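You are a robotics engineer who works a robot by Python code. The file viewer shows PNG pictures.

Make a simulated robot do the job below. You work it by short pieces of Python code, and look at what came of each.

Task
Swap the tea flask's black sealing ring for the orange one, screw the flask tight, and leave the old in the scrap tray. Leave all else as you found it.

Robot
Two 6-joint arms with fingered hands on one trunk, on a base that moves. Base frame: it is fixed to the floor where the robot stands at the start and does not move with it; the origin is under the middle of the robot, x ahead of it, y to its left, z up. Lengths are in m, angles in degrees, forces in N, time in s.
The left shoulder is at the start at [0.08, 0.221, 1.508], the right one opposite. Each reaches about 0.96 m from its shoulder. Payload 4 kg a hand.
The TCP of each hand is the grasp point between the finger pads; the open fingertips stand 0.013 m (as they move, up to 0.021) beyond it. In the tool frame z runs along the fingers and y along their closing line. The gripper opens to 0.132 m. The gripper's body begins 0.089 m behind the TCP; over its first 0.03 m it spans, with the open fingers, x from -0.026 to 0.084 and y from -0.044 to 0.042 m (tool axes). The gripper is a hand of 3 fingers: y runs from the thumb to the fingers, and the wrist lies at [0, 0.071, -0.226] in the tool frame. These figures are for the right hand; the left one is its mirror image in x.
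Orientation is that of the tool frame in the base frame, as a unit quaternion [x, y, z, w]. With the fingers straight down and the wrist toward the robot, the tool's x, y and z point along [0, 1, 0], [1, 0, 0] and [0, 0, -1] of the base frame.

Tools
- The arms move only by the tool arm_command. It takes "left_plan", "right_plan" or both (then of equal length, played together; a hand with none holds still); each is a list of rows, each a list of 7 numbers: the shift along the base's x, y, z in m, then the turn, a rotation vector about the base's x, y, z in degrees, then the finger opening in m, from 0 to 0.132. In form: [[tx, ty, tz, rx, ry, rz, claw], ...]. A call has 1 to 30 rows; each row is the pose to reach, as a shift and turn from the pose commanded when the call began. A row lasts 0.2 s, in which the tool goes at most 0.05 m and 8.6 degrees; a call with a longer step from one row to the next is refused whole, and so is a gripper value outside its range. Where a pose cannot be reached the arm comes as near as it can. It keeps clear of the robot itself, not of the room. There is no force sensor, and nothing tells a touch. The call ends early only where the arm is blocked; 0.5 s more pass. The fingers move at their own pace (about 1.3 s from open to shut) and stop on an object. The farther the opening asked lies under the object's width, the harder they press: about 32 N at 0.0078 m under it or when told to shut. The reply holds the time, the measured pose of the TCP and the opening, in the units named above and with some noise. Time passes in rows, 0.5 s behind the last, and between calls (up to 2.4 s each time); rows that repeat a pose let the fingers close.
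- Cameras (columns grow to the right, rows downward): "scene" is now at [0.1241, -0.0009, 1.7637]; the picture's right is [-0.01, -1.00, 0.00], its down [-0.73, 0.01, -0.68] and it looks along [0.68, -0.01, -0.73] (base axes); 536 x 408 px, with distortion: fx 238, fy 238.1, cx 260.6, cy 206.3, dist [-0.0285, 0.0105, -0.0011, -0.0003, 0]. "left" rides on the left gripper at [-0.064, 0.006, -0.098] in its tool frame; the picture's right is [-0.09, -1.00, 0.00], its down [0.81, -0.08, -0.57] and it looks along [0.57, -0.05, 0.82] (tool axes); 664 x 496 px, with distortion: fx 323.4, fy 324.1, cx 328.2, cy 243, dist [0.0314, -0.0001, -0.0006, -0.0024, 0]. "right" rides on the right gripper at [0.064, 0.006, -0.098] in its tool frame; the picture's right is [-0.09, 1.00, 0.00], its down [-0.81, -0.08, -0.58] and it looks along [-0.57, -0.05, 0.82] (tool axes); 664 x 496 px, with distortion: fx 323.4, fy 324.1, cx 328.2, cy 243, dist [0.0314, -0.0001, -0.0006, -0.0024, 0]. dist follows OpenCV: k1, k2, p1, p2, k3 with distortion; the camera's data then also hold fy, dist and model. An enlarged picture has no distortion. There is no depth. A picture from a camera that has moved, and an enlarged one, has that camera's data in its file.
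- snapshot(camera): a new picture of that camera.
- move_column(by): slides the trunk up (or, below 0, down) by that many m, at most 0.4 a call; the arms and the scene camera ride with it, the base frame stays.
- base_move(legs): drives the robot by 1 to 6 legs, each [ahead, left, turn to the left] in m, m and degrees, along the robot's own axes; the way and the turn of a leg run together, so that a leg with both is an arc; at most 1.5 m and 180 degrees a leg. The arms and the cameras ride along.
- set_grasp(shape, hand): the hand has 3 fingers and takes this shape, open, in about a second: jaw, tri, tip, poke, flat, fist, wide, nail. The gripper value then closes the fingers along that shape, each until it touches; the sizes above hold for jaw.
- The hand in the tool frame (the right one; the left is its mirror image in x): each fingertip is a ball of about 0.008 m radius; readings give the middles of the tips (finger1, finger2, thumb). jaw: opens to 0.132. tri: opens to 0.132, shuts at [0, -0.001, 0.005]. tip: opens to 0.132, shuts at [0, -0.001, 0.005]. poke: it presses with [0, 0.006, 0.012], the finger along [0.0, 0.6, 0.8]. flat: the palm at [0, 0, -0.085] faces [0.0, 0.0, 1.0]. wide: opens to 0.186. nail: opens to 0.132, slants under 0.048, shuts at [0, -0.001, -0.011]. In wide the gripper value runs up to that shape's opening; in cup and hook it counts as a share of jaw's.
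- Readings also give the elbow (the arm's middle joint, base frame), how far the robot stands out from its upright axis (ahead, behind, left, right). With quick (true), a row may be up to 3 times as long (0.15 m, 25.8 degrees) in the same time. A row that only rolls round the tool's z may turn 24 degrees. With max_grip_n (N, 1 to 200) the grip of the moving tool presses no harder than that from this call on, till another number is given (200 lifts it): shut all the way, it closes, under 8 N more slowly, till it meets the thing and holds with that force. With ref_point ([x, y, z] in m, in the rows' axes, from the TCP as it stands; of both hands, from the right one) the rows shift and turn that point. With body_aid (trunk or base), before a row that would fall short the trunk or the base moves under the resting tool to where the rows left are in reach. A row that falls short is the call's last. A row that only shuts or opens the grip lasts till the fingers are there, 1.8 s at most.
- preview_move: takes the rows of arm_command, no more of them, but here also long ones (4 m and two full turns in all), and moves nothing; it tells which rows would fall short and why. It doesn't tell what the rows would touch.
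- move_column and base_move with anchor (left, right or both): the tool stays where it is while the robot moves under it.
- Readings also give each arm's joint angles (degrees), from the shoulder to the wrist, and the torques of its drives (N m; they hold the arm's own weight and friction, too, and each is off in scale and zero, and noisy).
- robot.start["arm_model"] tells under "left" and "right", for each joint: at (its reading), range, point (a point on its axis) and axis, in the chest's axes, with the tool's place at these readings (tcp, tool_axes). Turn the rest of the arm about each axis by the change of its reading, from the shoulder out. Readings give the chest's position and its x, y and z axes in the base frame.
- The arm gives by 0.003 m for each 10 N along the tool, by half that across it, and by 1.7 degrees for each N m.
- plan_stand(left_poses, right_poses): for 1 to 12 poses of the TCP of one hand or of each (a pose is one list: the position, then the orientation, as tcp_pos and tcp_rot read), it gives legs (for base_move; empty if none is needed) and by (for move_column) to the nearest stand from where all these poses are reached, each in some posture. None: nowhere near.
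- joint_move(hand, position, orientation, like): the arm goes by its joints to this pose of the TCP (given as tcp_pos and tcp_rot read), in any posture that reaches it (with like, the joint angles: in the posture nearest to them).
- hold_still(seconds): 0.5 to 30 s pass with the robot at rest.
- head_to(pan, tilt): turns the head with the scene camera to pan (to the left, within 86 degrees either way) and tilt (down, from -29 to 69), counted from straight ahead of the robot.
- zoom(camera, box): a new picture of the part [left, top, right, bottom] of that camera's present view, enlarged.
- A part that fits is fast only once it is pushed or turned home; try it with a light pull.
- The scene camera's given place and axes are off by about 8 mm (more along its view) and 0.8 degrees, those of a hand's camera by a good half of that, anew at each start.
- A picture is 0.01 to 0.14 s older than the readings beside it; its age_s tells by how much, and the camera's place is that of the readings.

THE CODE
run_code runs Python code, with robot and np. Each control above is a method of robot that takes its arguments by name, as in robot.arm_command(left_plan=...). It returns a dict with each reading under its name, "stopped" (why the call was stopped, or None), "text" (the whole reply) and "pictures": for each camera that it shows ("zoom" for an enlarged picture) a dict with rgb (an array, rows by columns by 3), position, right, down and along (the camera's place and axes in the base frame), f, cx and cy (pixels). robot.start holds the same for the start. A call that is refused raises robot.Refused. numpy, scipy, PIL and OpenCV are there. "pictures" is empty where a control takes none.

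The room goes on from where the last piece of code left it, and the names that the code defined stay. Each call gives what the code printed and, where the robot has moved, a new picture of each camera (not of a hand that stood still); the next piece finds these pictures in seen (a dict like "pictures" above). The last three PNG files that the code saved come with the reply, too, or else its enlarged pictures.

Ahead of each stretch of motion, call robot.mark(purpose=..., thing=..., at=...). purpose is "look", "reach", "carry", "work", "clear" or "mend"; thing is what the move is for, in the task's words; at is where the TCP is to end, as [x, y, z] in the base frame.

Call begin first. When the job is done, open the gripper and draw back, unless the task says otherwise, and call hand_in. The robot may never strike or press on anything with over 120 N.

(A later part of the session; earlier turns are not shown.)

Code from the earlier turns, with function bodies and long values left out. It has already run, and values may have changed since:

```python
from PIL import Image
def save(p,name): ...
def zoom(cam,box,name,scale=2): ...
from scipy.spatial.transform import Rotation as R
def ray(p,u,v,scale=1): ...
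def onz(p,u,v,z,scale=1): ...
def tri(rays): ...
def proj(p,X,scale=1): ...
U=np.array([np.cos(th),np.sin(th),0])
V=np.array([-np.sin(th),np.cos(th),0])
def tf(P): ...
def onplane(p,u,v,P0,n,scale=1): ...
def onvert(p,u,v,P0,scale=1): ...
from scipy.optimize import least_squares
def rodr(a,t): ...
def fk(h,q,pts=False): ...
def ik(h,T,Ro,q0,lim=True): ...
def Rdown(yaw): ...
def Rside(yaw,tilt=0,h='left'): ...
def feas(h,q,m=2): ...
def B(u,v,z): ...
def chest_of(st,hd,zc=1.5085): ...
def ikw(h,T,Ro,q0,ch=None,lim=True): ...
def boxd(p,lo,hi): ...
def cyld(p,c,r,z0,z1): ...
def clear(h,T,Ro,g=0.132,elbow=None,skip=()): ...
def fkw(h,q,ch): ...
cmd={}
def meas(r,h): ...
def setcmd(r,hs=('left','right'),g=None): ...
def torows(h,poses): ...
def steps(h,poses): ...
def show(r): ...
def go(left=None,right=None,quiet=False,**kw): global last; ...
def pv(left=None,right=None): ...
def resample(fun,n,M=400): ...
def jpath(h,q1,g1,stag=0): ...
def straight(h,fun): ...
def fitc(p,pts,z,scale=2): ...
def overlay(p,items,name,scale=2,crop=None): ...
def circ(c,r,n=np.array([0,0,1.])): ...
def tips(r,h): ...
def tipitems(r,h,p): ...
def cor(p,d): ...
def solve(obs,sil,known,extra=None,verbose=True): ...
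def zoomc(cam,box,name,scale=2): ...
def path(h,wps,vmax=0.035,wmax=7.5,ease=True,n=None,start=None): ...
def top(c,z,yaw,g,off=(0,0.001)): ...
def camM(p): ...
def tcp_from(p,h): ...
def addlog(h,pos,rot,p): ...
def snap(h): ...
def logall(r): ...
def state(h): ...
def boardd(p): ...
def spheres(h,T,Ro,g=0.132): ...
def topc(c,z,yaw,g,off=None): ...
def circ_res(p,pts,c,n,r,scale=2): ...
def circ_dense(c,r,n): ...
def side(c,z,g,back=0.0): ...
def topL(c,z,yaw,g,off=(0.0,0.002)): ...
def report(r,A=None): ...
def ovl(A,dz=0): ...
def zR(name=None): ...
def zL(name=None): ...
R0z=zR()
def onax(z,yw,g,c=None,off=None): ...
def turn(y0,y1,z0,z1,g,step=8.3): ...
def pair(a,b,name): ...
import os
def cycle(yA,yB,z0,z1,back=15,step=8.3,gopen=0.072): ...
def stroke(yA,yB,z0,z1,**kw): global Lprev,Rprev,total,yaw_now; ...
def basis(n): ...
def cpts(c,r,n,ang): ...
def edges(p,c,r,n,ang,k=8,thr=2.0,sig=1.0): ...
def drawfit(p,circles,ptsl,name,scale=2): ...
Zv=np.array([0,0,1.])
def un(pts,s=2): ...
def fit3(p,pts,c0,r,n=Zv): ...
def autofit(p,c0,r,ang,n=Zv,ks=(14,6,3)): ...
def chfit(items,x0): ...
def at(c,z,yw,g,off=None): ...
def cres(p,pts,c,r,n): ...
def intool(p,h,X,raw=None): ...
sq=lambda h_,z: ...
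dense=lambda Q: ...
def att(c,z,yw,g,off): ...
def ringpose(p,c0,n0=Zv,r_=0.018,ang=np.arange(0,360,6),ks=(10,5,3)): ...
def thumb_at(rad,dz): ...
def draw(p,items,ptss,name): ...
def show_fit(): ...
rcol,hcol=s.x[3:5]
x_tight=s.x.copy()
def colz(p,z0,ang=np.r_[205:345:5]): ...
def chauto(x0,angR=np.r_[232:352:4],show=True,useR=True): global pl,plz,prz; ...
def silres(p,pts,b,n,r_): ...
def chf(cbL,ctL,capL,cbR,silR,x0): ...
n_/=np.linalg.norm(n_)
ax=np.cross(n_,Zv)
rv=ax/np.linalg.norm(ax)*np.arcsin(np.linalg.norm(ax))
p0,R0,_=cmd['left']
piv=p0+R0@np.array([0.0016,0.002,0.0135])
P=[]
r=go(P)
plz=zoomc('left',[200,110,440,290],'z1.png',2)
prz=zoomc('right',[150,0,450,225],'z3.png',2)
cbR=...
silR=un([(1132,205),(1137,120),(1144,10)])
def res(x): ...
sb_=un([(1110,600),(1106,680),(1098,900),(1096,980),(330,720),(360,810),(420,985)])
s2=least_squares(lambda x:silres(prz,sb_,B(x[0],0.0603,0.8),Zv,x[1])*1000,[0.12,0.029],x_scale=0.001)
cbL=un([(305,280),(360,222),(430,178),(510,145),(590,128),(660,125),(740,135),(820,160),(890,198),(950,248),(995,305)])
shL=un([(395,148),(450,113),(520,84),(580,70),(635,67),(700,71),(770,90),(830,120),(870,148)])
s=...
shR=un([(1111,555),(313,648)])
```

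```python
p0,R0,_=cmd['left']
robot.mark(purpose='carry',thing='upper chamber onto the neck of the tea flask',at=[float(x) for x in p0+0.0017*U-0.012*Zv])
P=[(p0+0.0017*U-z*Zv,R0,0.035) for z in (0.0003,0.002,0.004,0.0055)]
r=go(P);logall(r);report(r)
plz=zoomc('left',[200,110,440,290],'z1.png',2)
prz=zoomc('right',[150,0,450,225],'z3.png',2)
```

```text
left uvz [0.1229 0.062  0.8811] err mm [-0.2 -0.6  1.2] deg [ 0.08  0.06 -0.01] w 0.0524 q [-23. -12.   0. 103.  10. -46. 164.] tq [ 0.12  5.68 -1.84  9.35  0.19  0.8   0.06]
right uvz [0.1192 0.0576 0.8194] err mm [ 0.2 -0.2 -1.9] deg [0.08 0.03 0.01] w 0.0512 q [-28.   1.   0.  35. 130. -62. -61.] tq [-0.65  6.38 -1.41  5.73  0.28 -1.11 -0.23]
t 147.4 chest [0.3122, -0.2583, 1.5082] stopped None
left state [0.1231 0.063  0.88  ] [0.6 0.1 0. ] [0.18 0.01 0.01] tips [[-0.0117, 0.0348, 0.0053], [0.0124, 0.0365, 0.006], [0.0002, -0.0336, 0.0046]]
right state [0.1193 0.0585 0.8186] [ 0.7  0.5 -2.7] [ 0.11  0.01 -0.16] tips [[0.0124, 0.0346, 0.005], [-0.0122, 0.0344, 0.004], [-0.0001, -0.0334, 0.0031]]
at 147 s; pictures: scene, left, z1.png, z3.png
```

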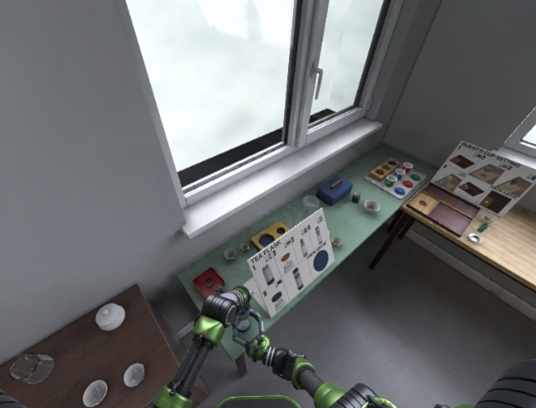

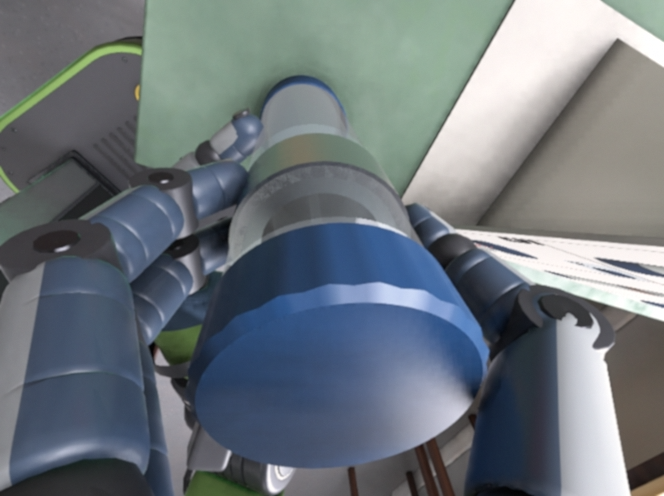

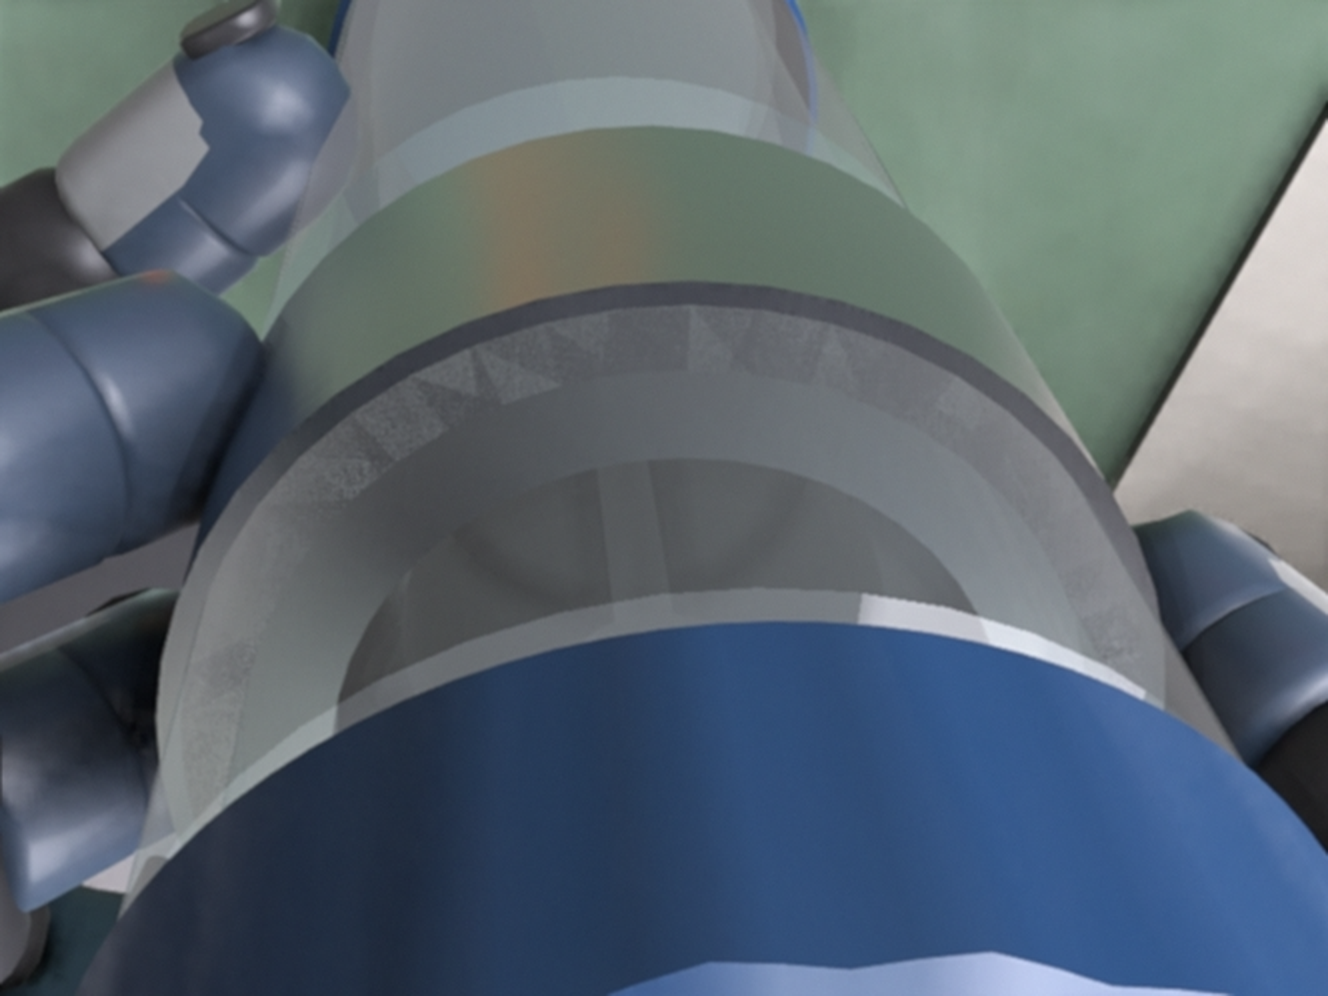

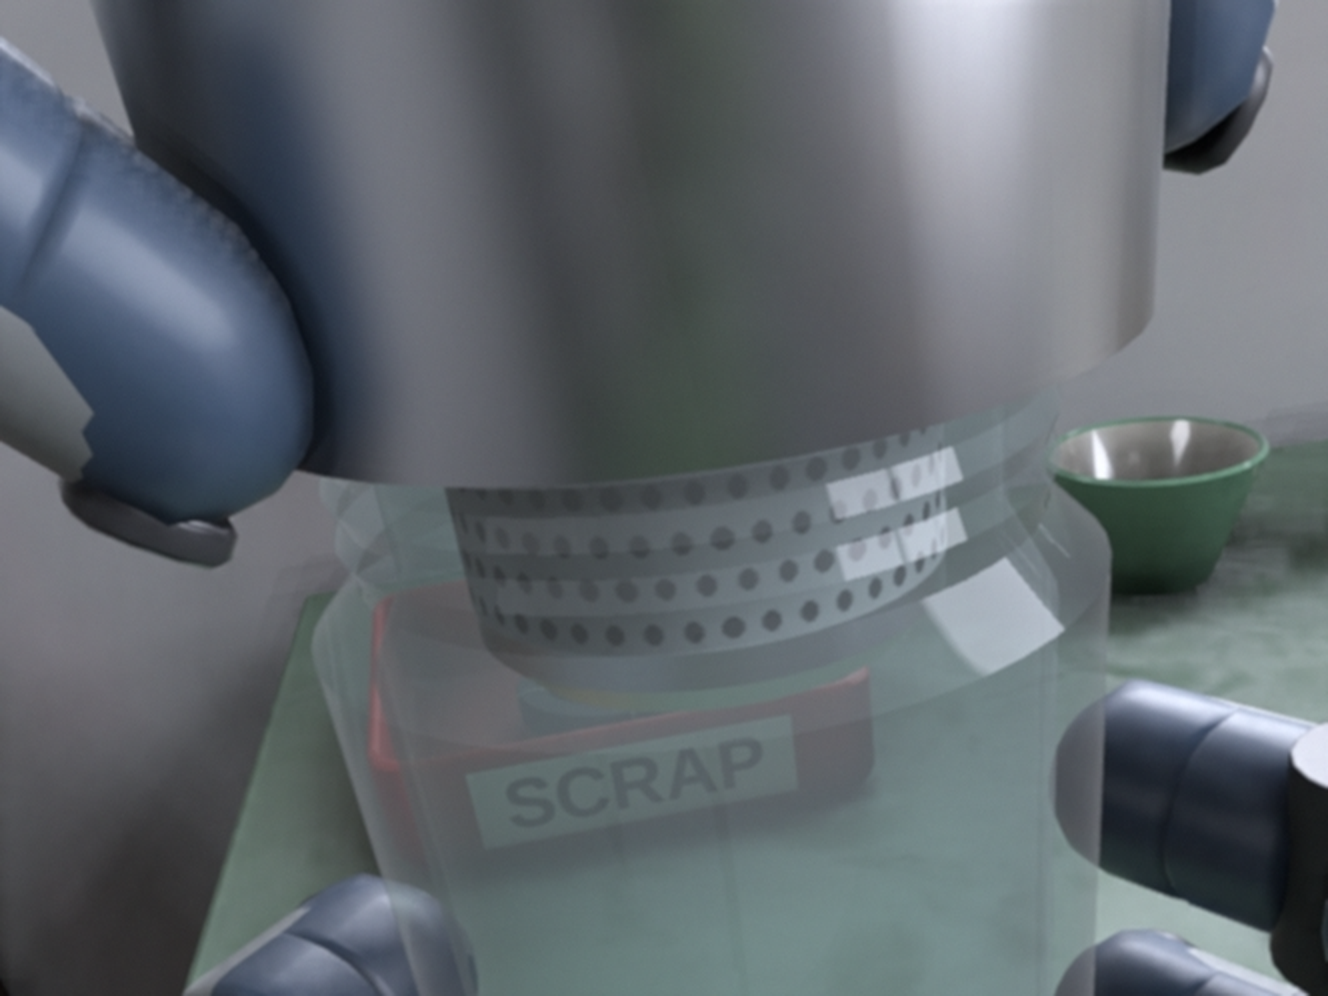

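```python
def colR(p,z0,ang=np.r_[235:345:5],u0=0.1199):
    x=np.array([u0,z0])
    for k in (16,6,3):
        pts=edges(p,B(x[0],x_tight[1],x[1]),rcol,Zv,ang,k=k)
        s=least_squares(lambda x:cres(p,pts,B(x[0],x_tight[1],x[1]),rcol,Zv)*1000,x,x_scale=0.001,loss='soft_l1',f_scale=0.1);x=s.x
    return s.x.round(4),np.sqrt((s.fun**2).mean()).round(3),len(pts)
print('now',colR(prz,0.868))
p0,R0,_=cmd['left']
P=[(p0-0.0002*U-z*Zv,R0,0.035) for z in (0.0025,0.005,0.0065)]
r=go(P);logall(r);report(r)
prz=zoomc('right',[150,0,450,225],'z3.png',2)
print('now',colR(prz,0.862))
pl=zoomc('left',[130,110,530,495],'z2.png',2)
```

```text
now (array([0.1195, 0.8679]), np.float64(0.076), 17)
left uvz [0.1227 0.0626 0.8769] err mm [ 0.2 -0.1  3.5] deg [ 0.08  0.06 -0.01] w 0.0524 q [-23. -12.   0. 102.  11. -46. 164.] tq [-0.2   5.04 -2.07  7.45  0.16  0.67  0.05]
right uvz [0.1194 0.0578 0.8194] err mm [ 0.4 -0.1 -1.9] deg [0.08 0.03 0.01] w 0.0512 q [-28.   1.   0.  35. 130. -62. -61.] tq [-0.62  6.19 -1.36  5.56  0.06 -1.49 -0.33]
t 148.2 chest [0.3118, -0.2584, 1.5083] stopped None
left state [0.122  0.0622 0.8774] [-0.6 -0.1  4. ] [0.22 0.1  0.08] tips [[-0.0117, 0.0348, 0.0053], [0.0124, 0.0365, 0.006], [0.0002, -0.0336, 0.0046]]
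right state [0.1195 0.0586 0.8185] [ 0.9  0.5 -2.7] [ 0.1   0.01 -0.18] tips [[0.0124, 0.0346, 0.005], [-0.0122, 0.0344, 0.004], [-0.0001, -0.0334, 0.0031]]
now (array([0.1191, 0.8632]), np.float64(0.084), 22)
at 148 s; pictures: scene, left, z3.png, z2.png
```

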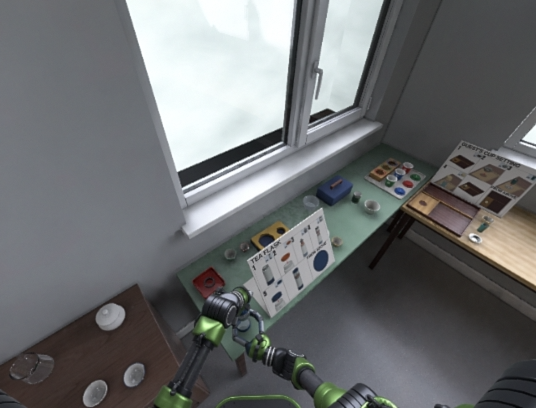

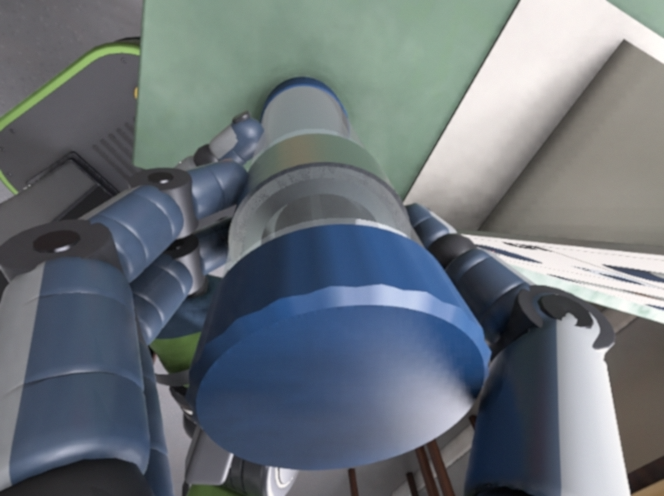

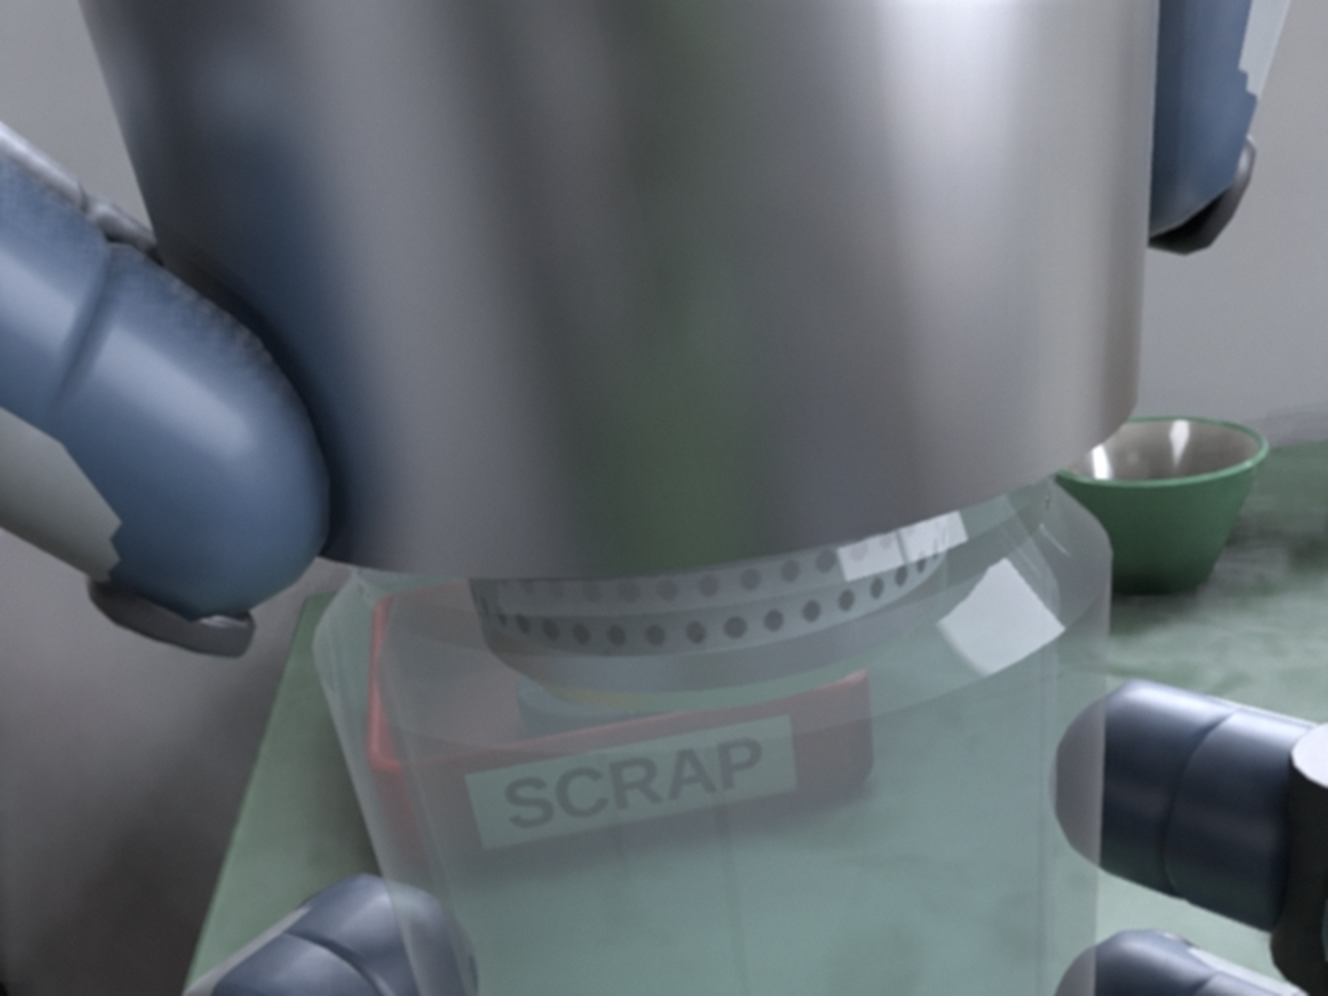

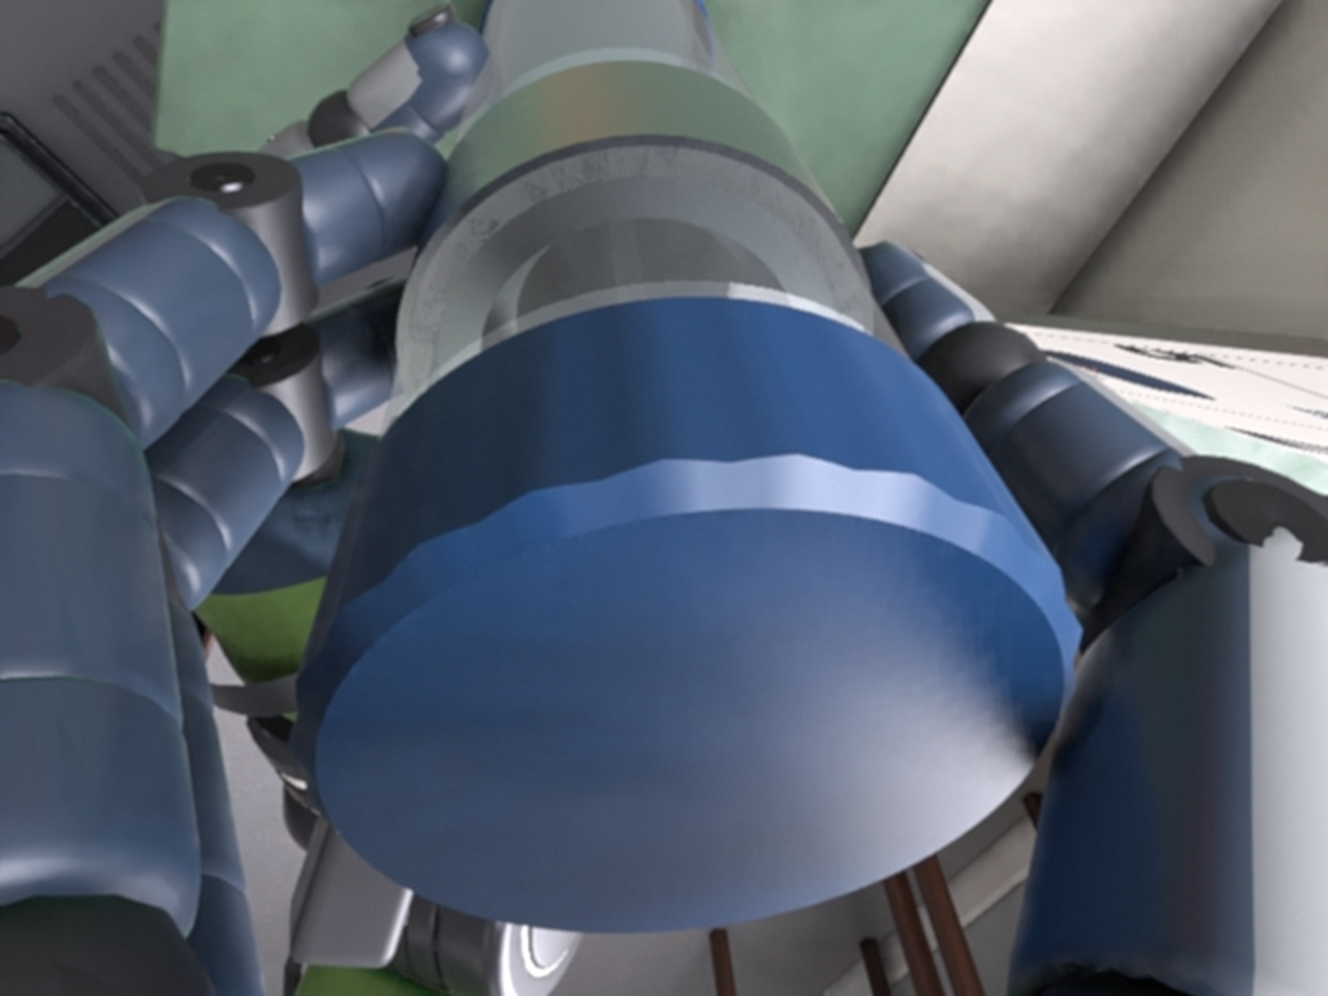

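```python
p0,R0,_=cmd['left']
piv=p0+R0@np.array([0.0016,0.002,0.0135]);print('axis cmd',tf(piv))
pv_=B(0.1212,0.0615,0.87)
def spin(p0,R0,piv,angs,dzs,g,shift=np.zeros(3)):
    out=[]
    for i,(a_,dz) in enumerate(zip(angs,dzs)):
        Rc=R.from_euler('z',a_,degrees=True).as_matrix();out.append((piv+Rc@(p0-piv)+dz*Zv+shift*min(1,(i+1)/3),Rc@R0,g))
    return out
angs=-np.linspace(0,100,14)[1:]
P=spin(p0,R0,piv,angs,np.linspace(0.0008,0.0,13),0.035)
print(robot.preview_move(left_plan=torows('left',P))['text'])
print([clear('left',p,Ro,0.06,skip=('str','cham','body')) for p,Ro,g in P[::3]])
```

```text
axis cmd [0.1221 0.061  0.8598]
every row is in reach
left fingertips at the last pose, as now bent (base frame): [[0.735, -0.053, 0.865], [0.714, -0.042, 0.865], [0.694, -0.108, 0.872]]
[(np.float64(0.05), 'board', 5), (np.float64(0.058), 'board', 2), (np.float64(0.044), 'board', 9), (np.float64(0.031), 'board', 9), (np.float64(0.039), 'board', 9)]
at 148 s; pictures: scene
```

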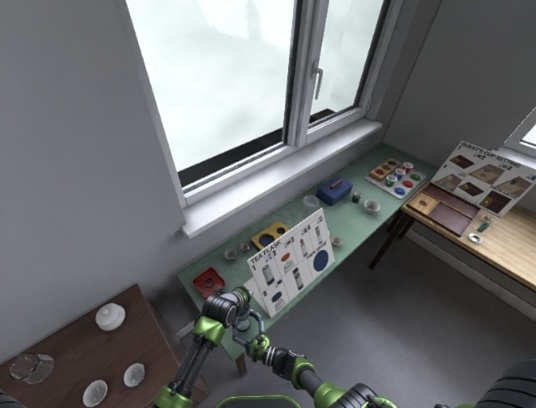

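```python
pv_=B(0.1210,0.0614,0.87)
P=spin(p0,R0,pv_,angs,np.linspace(0.0008,0.0,13),0.035)
robot.mark(purpose='work',thing='screw the tea flask tight',at=[float(x) for x in P[-1][0]])
r=go(P);logall(r);report(r)
total_on=100
prz=zoomc('right',[150,0,450,225],'z3.png',2)
print('now',colR(prz,0.862,np.r_[200:250:5,295:350:5]))
pl=zoomc('left',[130,110,530,495],'z2.png',2)
```

```text
left uvz [0.1213 0.0605 0.8757] err mm [-0.1  0.9  2.3] deg [-0.01 -0.07  0.27] w 0.0523 q [ -14.    7.    0.   82.   41. -110.   66.] tq [-0.89  9.1  -1.79  7.55  0.17  0.07 -0.06]
right uvz [0.1195 0.0578 0.8194] err mm [ 0.5 -0.2 -1.9] deg [0.08 0.03 0.01] w 0.0512 q [-28.   1.   0.  35. 130. -62. -61.] tq [-0.85  6.02 -1.4   5.35  0.02 -1.33 -0.27]
t 151.2 chest [0.3126, -0.2585, 1.5082] stopped None
left state [0.1223 0.0598 0.8759] [ 0.4 -0.1  2.5] [ 0.16 -0.11  0.35] tips [[-0.0117, 0.0348, 0.0053], [0.0124, 0.0365, 0.006], [0.0002, -0.0336, 0.0046]]
right state [0.1196 0.0586 0.8186] [ 1.1  0.5 -2.7] [ 0.13  0.01 -0.22] tips [[0.0124, 0.0346, 0.005], [-0.0122, 0.0344, 0.004], [-0.0001, -0.0334, 0.0031]]
now (array([0.1193, 0.8626]), np.float64(0.1), 16)
at 151 s; pictures: scene, left, z3.png, z2.png
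```

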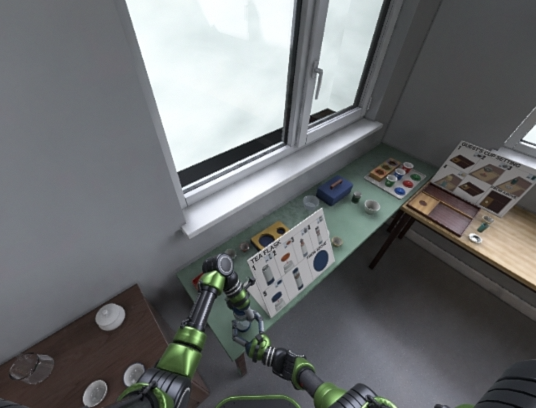

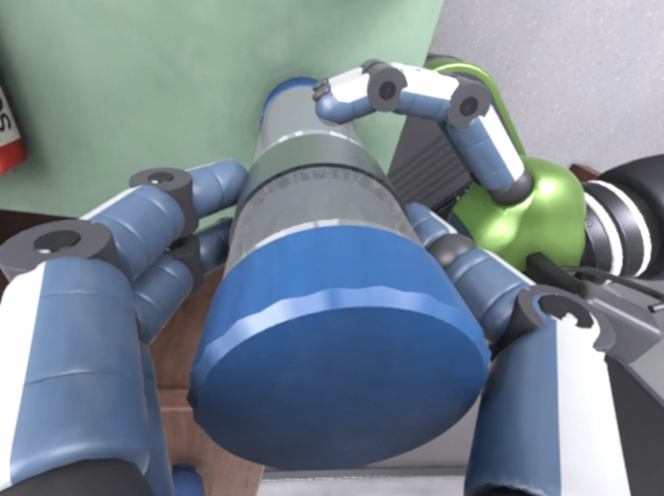

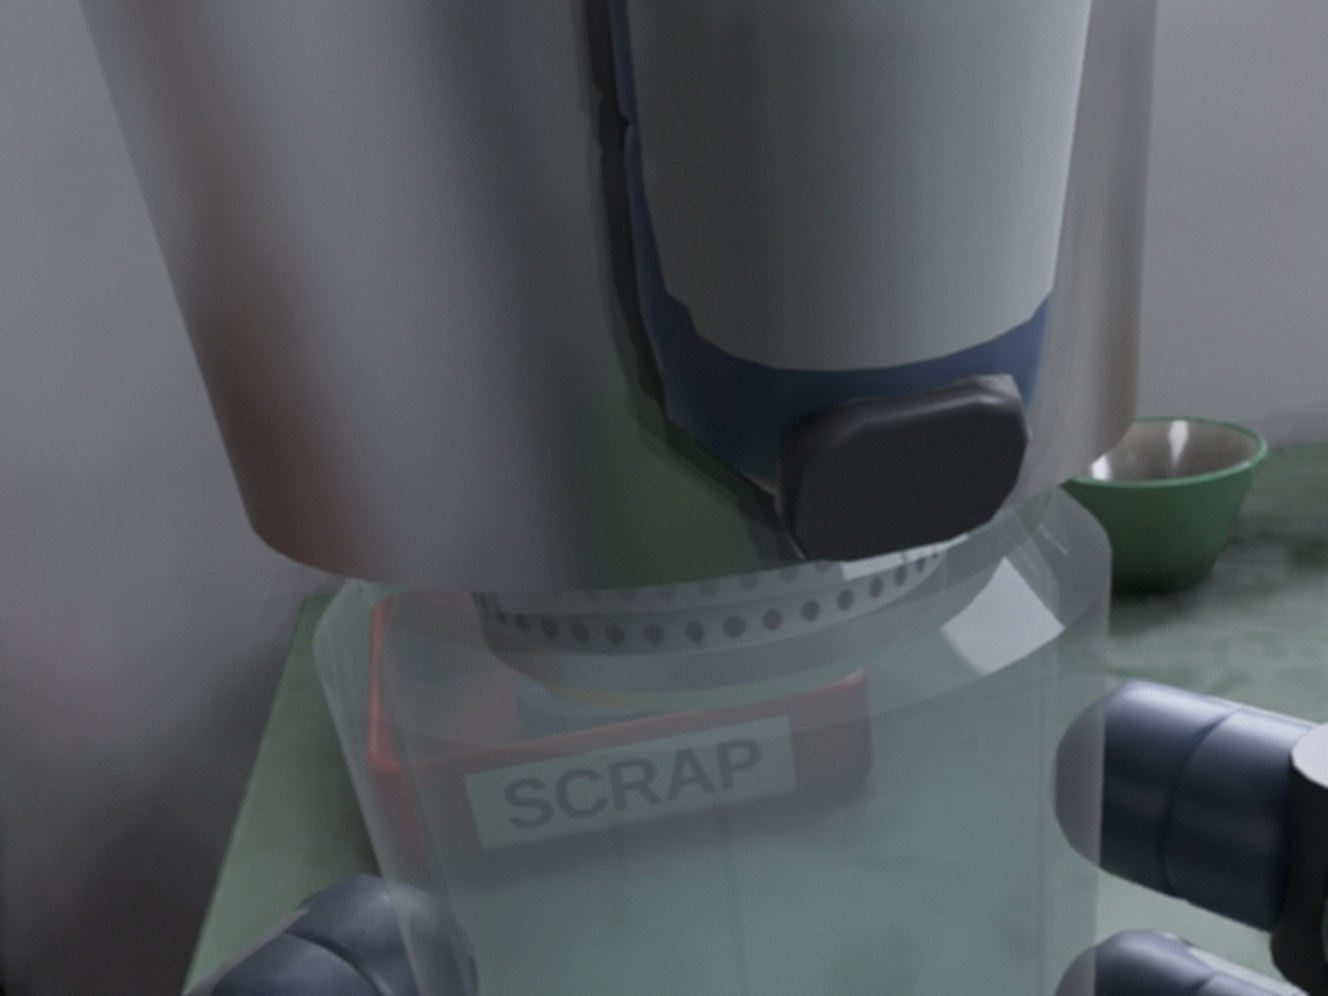

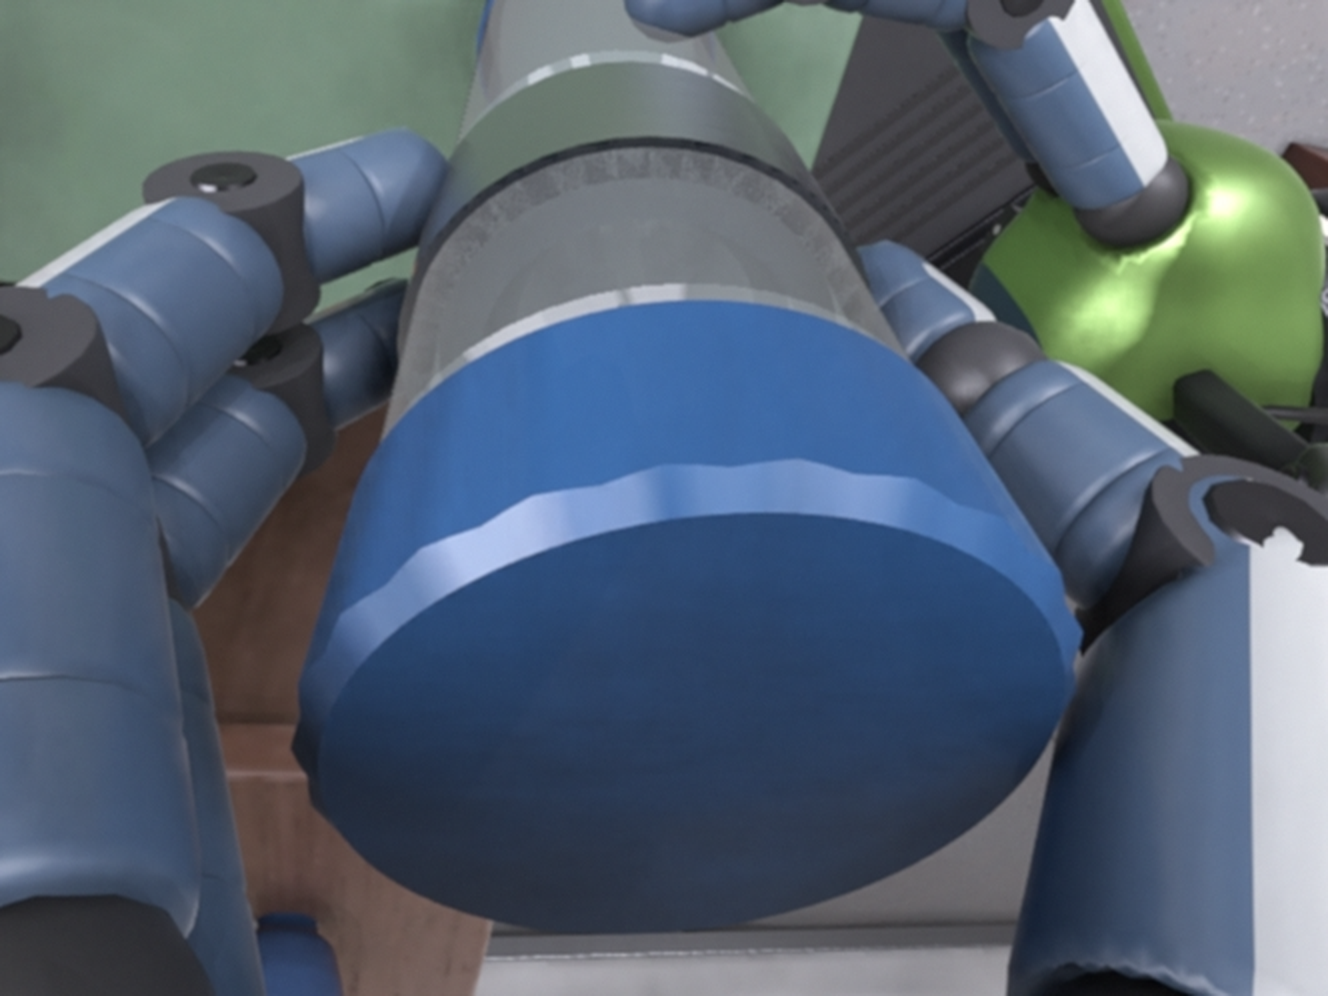

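```python
p0,R0,_=cmd['left']
gopen=0.072
z0=0.8816
P=[(p0+0.002*Zv,R0,gopen),onax(0.8795,100,gopen)]+turn(100,195,0.8795,z0,gopen,15)+[onax(z0,195,gopen),onax(z0,195,0.035)]+turn(195,88,z0,z0-0.0013,0.035,8.3)
print(len(P),np.degrees(R.from_matrix(P[1][1]@R0.T).magnitude()))
pvw=robot.preview_move(left_plan=torows('left',P))['text'];print(pvw)
def after(z):
    global prz,pl
    prz=zoomc('right',[150,0,450,225],'z3.png',2)
    print('collar',colR(prz,z,np.r_[200:250:4,300:350:4]))
    pl=zoomc('left',[130,110,530,495],'z2.png',2)
if 'every row is in reach' in pvw:
    robot.mark(purpose='work',thing='screw the tea flask tight',at=[float(x) for x in P[-1][0]])
    r=go(P,max_grip_n=200);logall(r);report(r);yaw_now=88;total_on+=107
    after(0.8617)
```

```text
24 7.372026416694757
every row is in reach
left fingertips at the last pose, as now bent (base frame): [[0.735, -0.056, 0.875], [0.716, -0.042, 0.875], [0.687, -0.106, 0.876]]
left uvz [0.1232 0.0574 0.8801] err mm [ 1.2 -2.3 -0.2] deg [ 0.14  0.08 -0.19] w 0.0517 q [ -17.    6.    0.   84.   35. -112.   63.] tq [-1.01 13.28 -2.41  8.71  1.3   0.32 -0.36]
right uvz [0.1208 0.0579 0.8189] err mm [ 1.7 -0.8 -2.4] deg [ 0.26  0.02 -0.17] w 0.051 q [-28.   1.   0.  35. 130. -62. -61.] tq [-2.17  5.35 -1.52  4.62 -0.67 -1.25 -0.15]
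t 157.6 chest [0.3143, -0.2582, 1.5076] stopped None
left state [0.121  0.0572 0.88  ] [-0.7 -1.3 -0.3] [ 0.06  0.13 -0.  ] tips [[-0.0113, 0.0357, 0.005], [0.0119, 0.0354, 0.0048], [-0.0002, -0.031, 0.0031]]
right state [0.1201 0.0578 0.8174] [ 1.1 -0.5 -3.9] [ 0.28  0.25 -0.17] tips [[0.0124, 0.0346, 0.005], [-0.0122, 0.0344, 0.004], [0.0, -0.0335, 0.0041]]
collar (array([0.1207, 0.8604]), np.float64(0.107), 22)
at 158 s; pictures: scene, left, z3.png, z2.png
```

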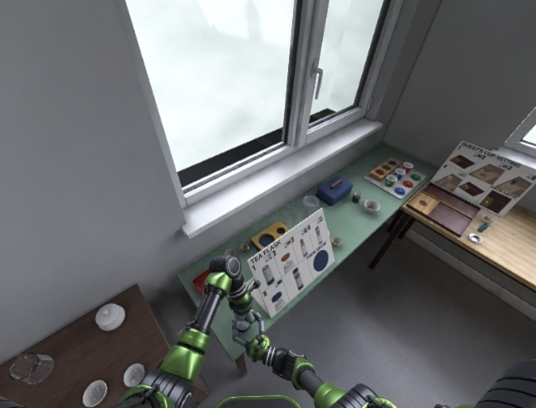

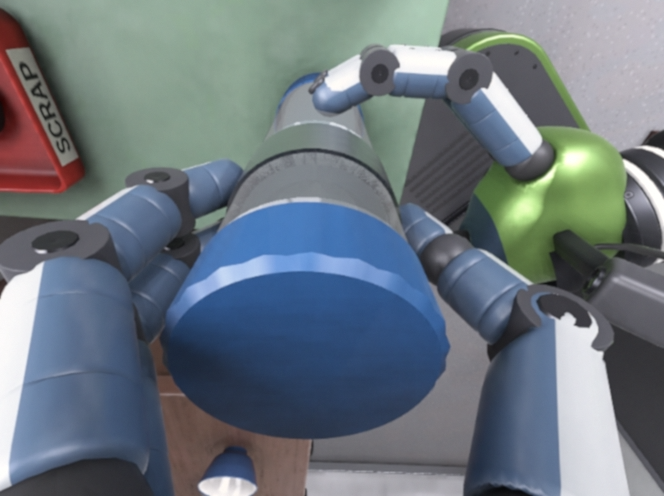

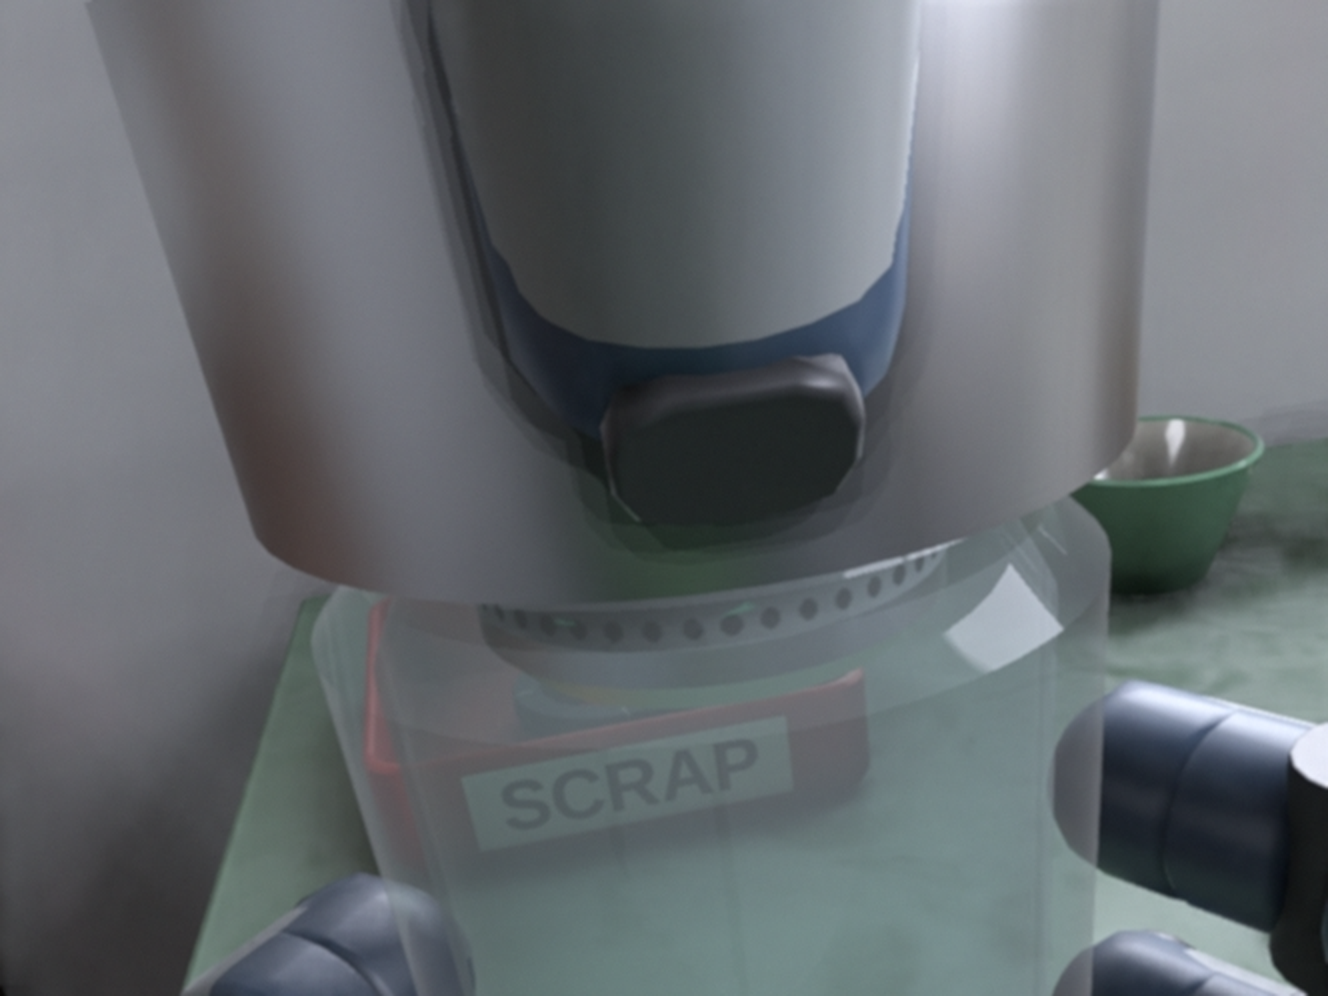

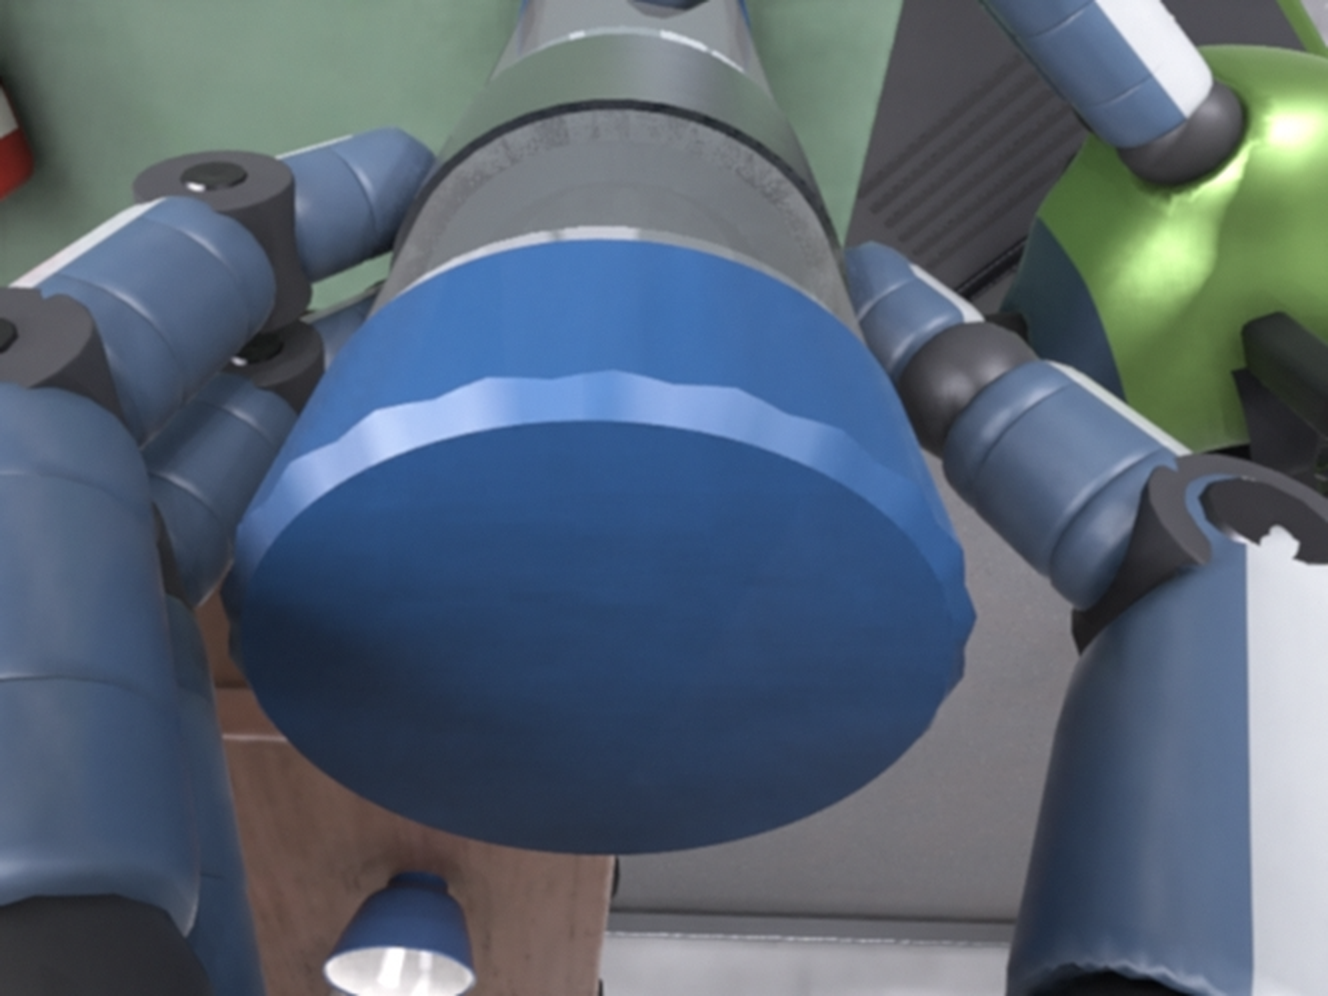

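```python
def fixedR():
    p=zR();q=dict(R0z);q['rgb']=p['rgb'];return q
def bodyfit(q):
    # lower edge of the shoulder as a fixed mark of the body
    return None
def hcheck(z):
    q=fixedR();c=colR(q,z,np.r_[200:250:4,300:350:4]);return q,c
q,c=hcheck(0.8617);print('start',c,'ref',colR(R0z,0.8566,np.r_[200:250:4,300:350:4]))
zb=c[0][1]
ims=[q]
for i in range(3):
    z0=zb+0.0188
    P=cycle(195,88,z0,z0-0.0018)
    r=go(P);yaw_now=88;total_on+=107;logall(r)
    q,c=hcheck(zb-0.0009);print('total',total_on,c,'tips',r['left_fingertips']);ims.append(q)
    dz=zb-c[0][1];zb=c[0][1]
    if r['stopped'] or dz<0.0004: break
Image.fromarray(np.vstack([np.hstack([ims[0]['rgb'],ims[1]['rgb']]),np.hstack([ims[-2]['rgb'],ims[-1]['rgb']])])).save('z1.png')
pair(R0z,ims[-1],'z2.png');os.remove('tmp.png')
```

```text
start (array([0.1191, 0.8613]), np.float64(0.087), 17) ref (array([0.1195, 0.8566]), np.float64(0.095), 22)
left uvz [0.1219 0.0589 0.8792] err mm [ 1.  -0.3  0.9] deg [-0.1  -0.33 -0.19] w 0.0516 q [ -17.    6.    0.   84.   35. -112.   62.] tq [-1.65 12.22 -1.68  8.91  0.84  0.3  -0.3 ]
right uvz [0.1207 0.0583 0.8189] err mm [ 1.8 -0.4 -2.4] deg [ 0.19  0.16 -0.17] w 0.051 q [-28.   1.   0.  35. 130. -62. -61.] tq [-2.11  5.04 -1.5   5.17 -0.46 -1.28 -0.22]
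t 164.7 chest [0.3141, -0.2582, 1.5076] stopped None
total 314 (array([0.1188, 0.8604]), np.float64(0.104), 19) tips [[-0.0113, 0.0357, 0.005], [0.0113, 0.0361, 0.0045], [-0.0002, -0.0321, 0.003]]
left uvz [0.1209 0.0588 0.8784] err mm [0.  0.1 1. ] deg [-0.18 -0.19 -0.19] w 0.0514 q [ -17.    6.    0.   84.   35. -112.   62.] tq [-1.9  10.31 -1.36  9.21  0.9   0.22 -0.28]
right uvz [0.1208 0.0582 0.8189] err mm [ 1.8 -0.5 -2.4] deg [ 0.19  0.16 -0.17] w 0.0508 q [-28.   1.   0.  35. 130. -62. -61.] tq [-2.27  5.32 -1.54  5.33 -0.37 -1.27 -0.22]
t 171.9 chest [0.3142, -0.2582, 1.5076] stopped None
total 421 (array([0.119 , 0.8595]), np.float64(0.092), 18) tips [[-0.0121, 0.036, 0.005], [0.0113, 0.0361, 0.0045], [0.0002, -0.0312, 0.0023]]
left uvz [0.1206 0.0577 0.8768] err mm [-0.8 -0.6  0.3] deg [-0.1  -0.33  0.39] w 0.0513 q [ -17.    6.    0.   84.   35. -111.   62.] tq [-2.33 12.2  -1.12  9.3   1.13  0.42 -0.52]
right uvz [0.121  0.0581 0.819 ] err mm [ 2.  -0.7 -2.3] deg [ 0.33  0.05 -0.25] w 0.051 q [-28.   1.   0.  35. 130. -62. -61.] tq [-2.31  5.34 -1.45  4.55 -0.74 -1.38 -0.19]
t 179.0 chest [0.3141, -0.2583, 1.5076] stopped None
total 528 (array([0.1192, 0.8587]), np.float64(0.086), 19) tips [[-0.0121, 0.0356, 0.0054], [0.0131, 0.0351, 0.005], [0.0002, -0.0312, 0.0023]]
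at 179 s; pictures: scene, left, z1.png, z2.png
```

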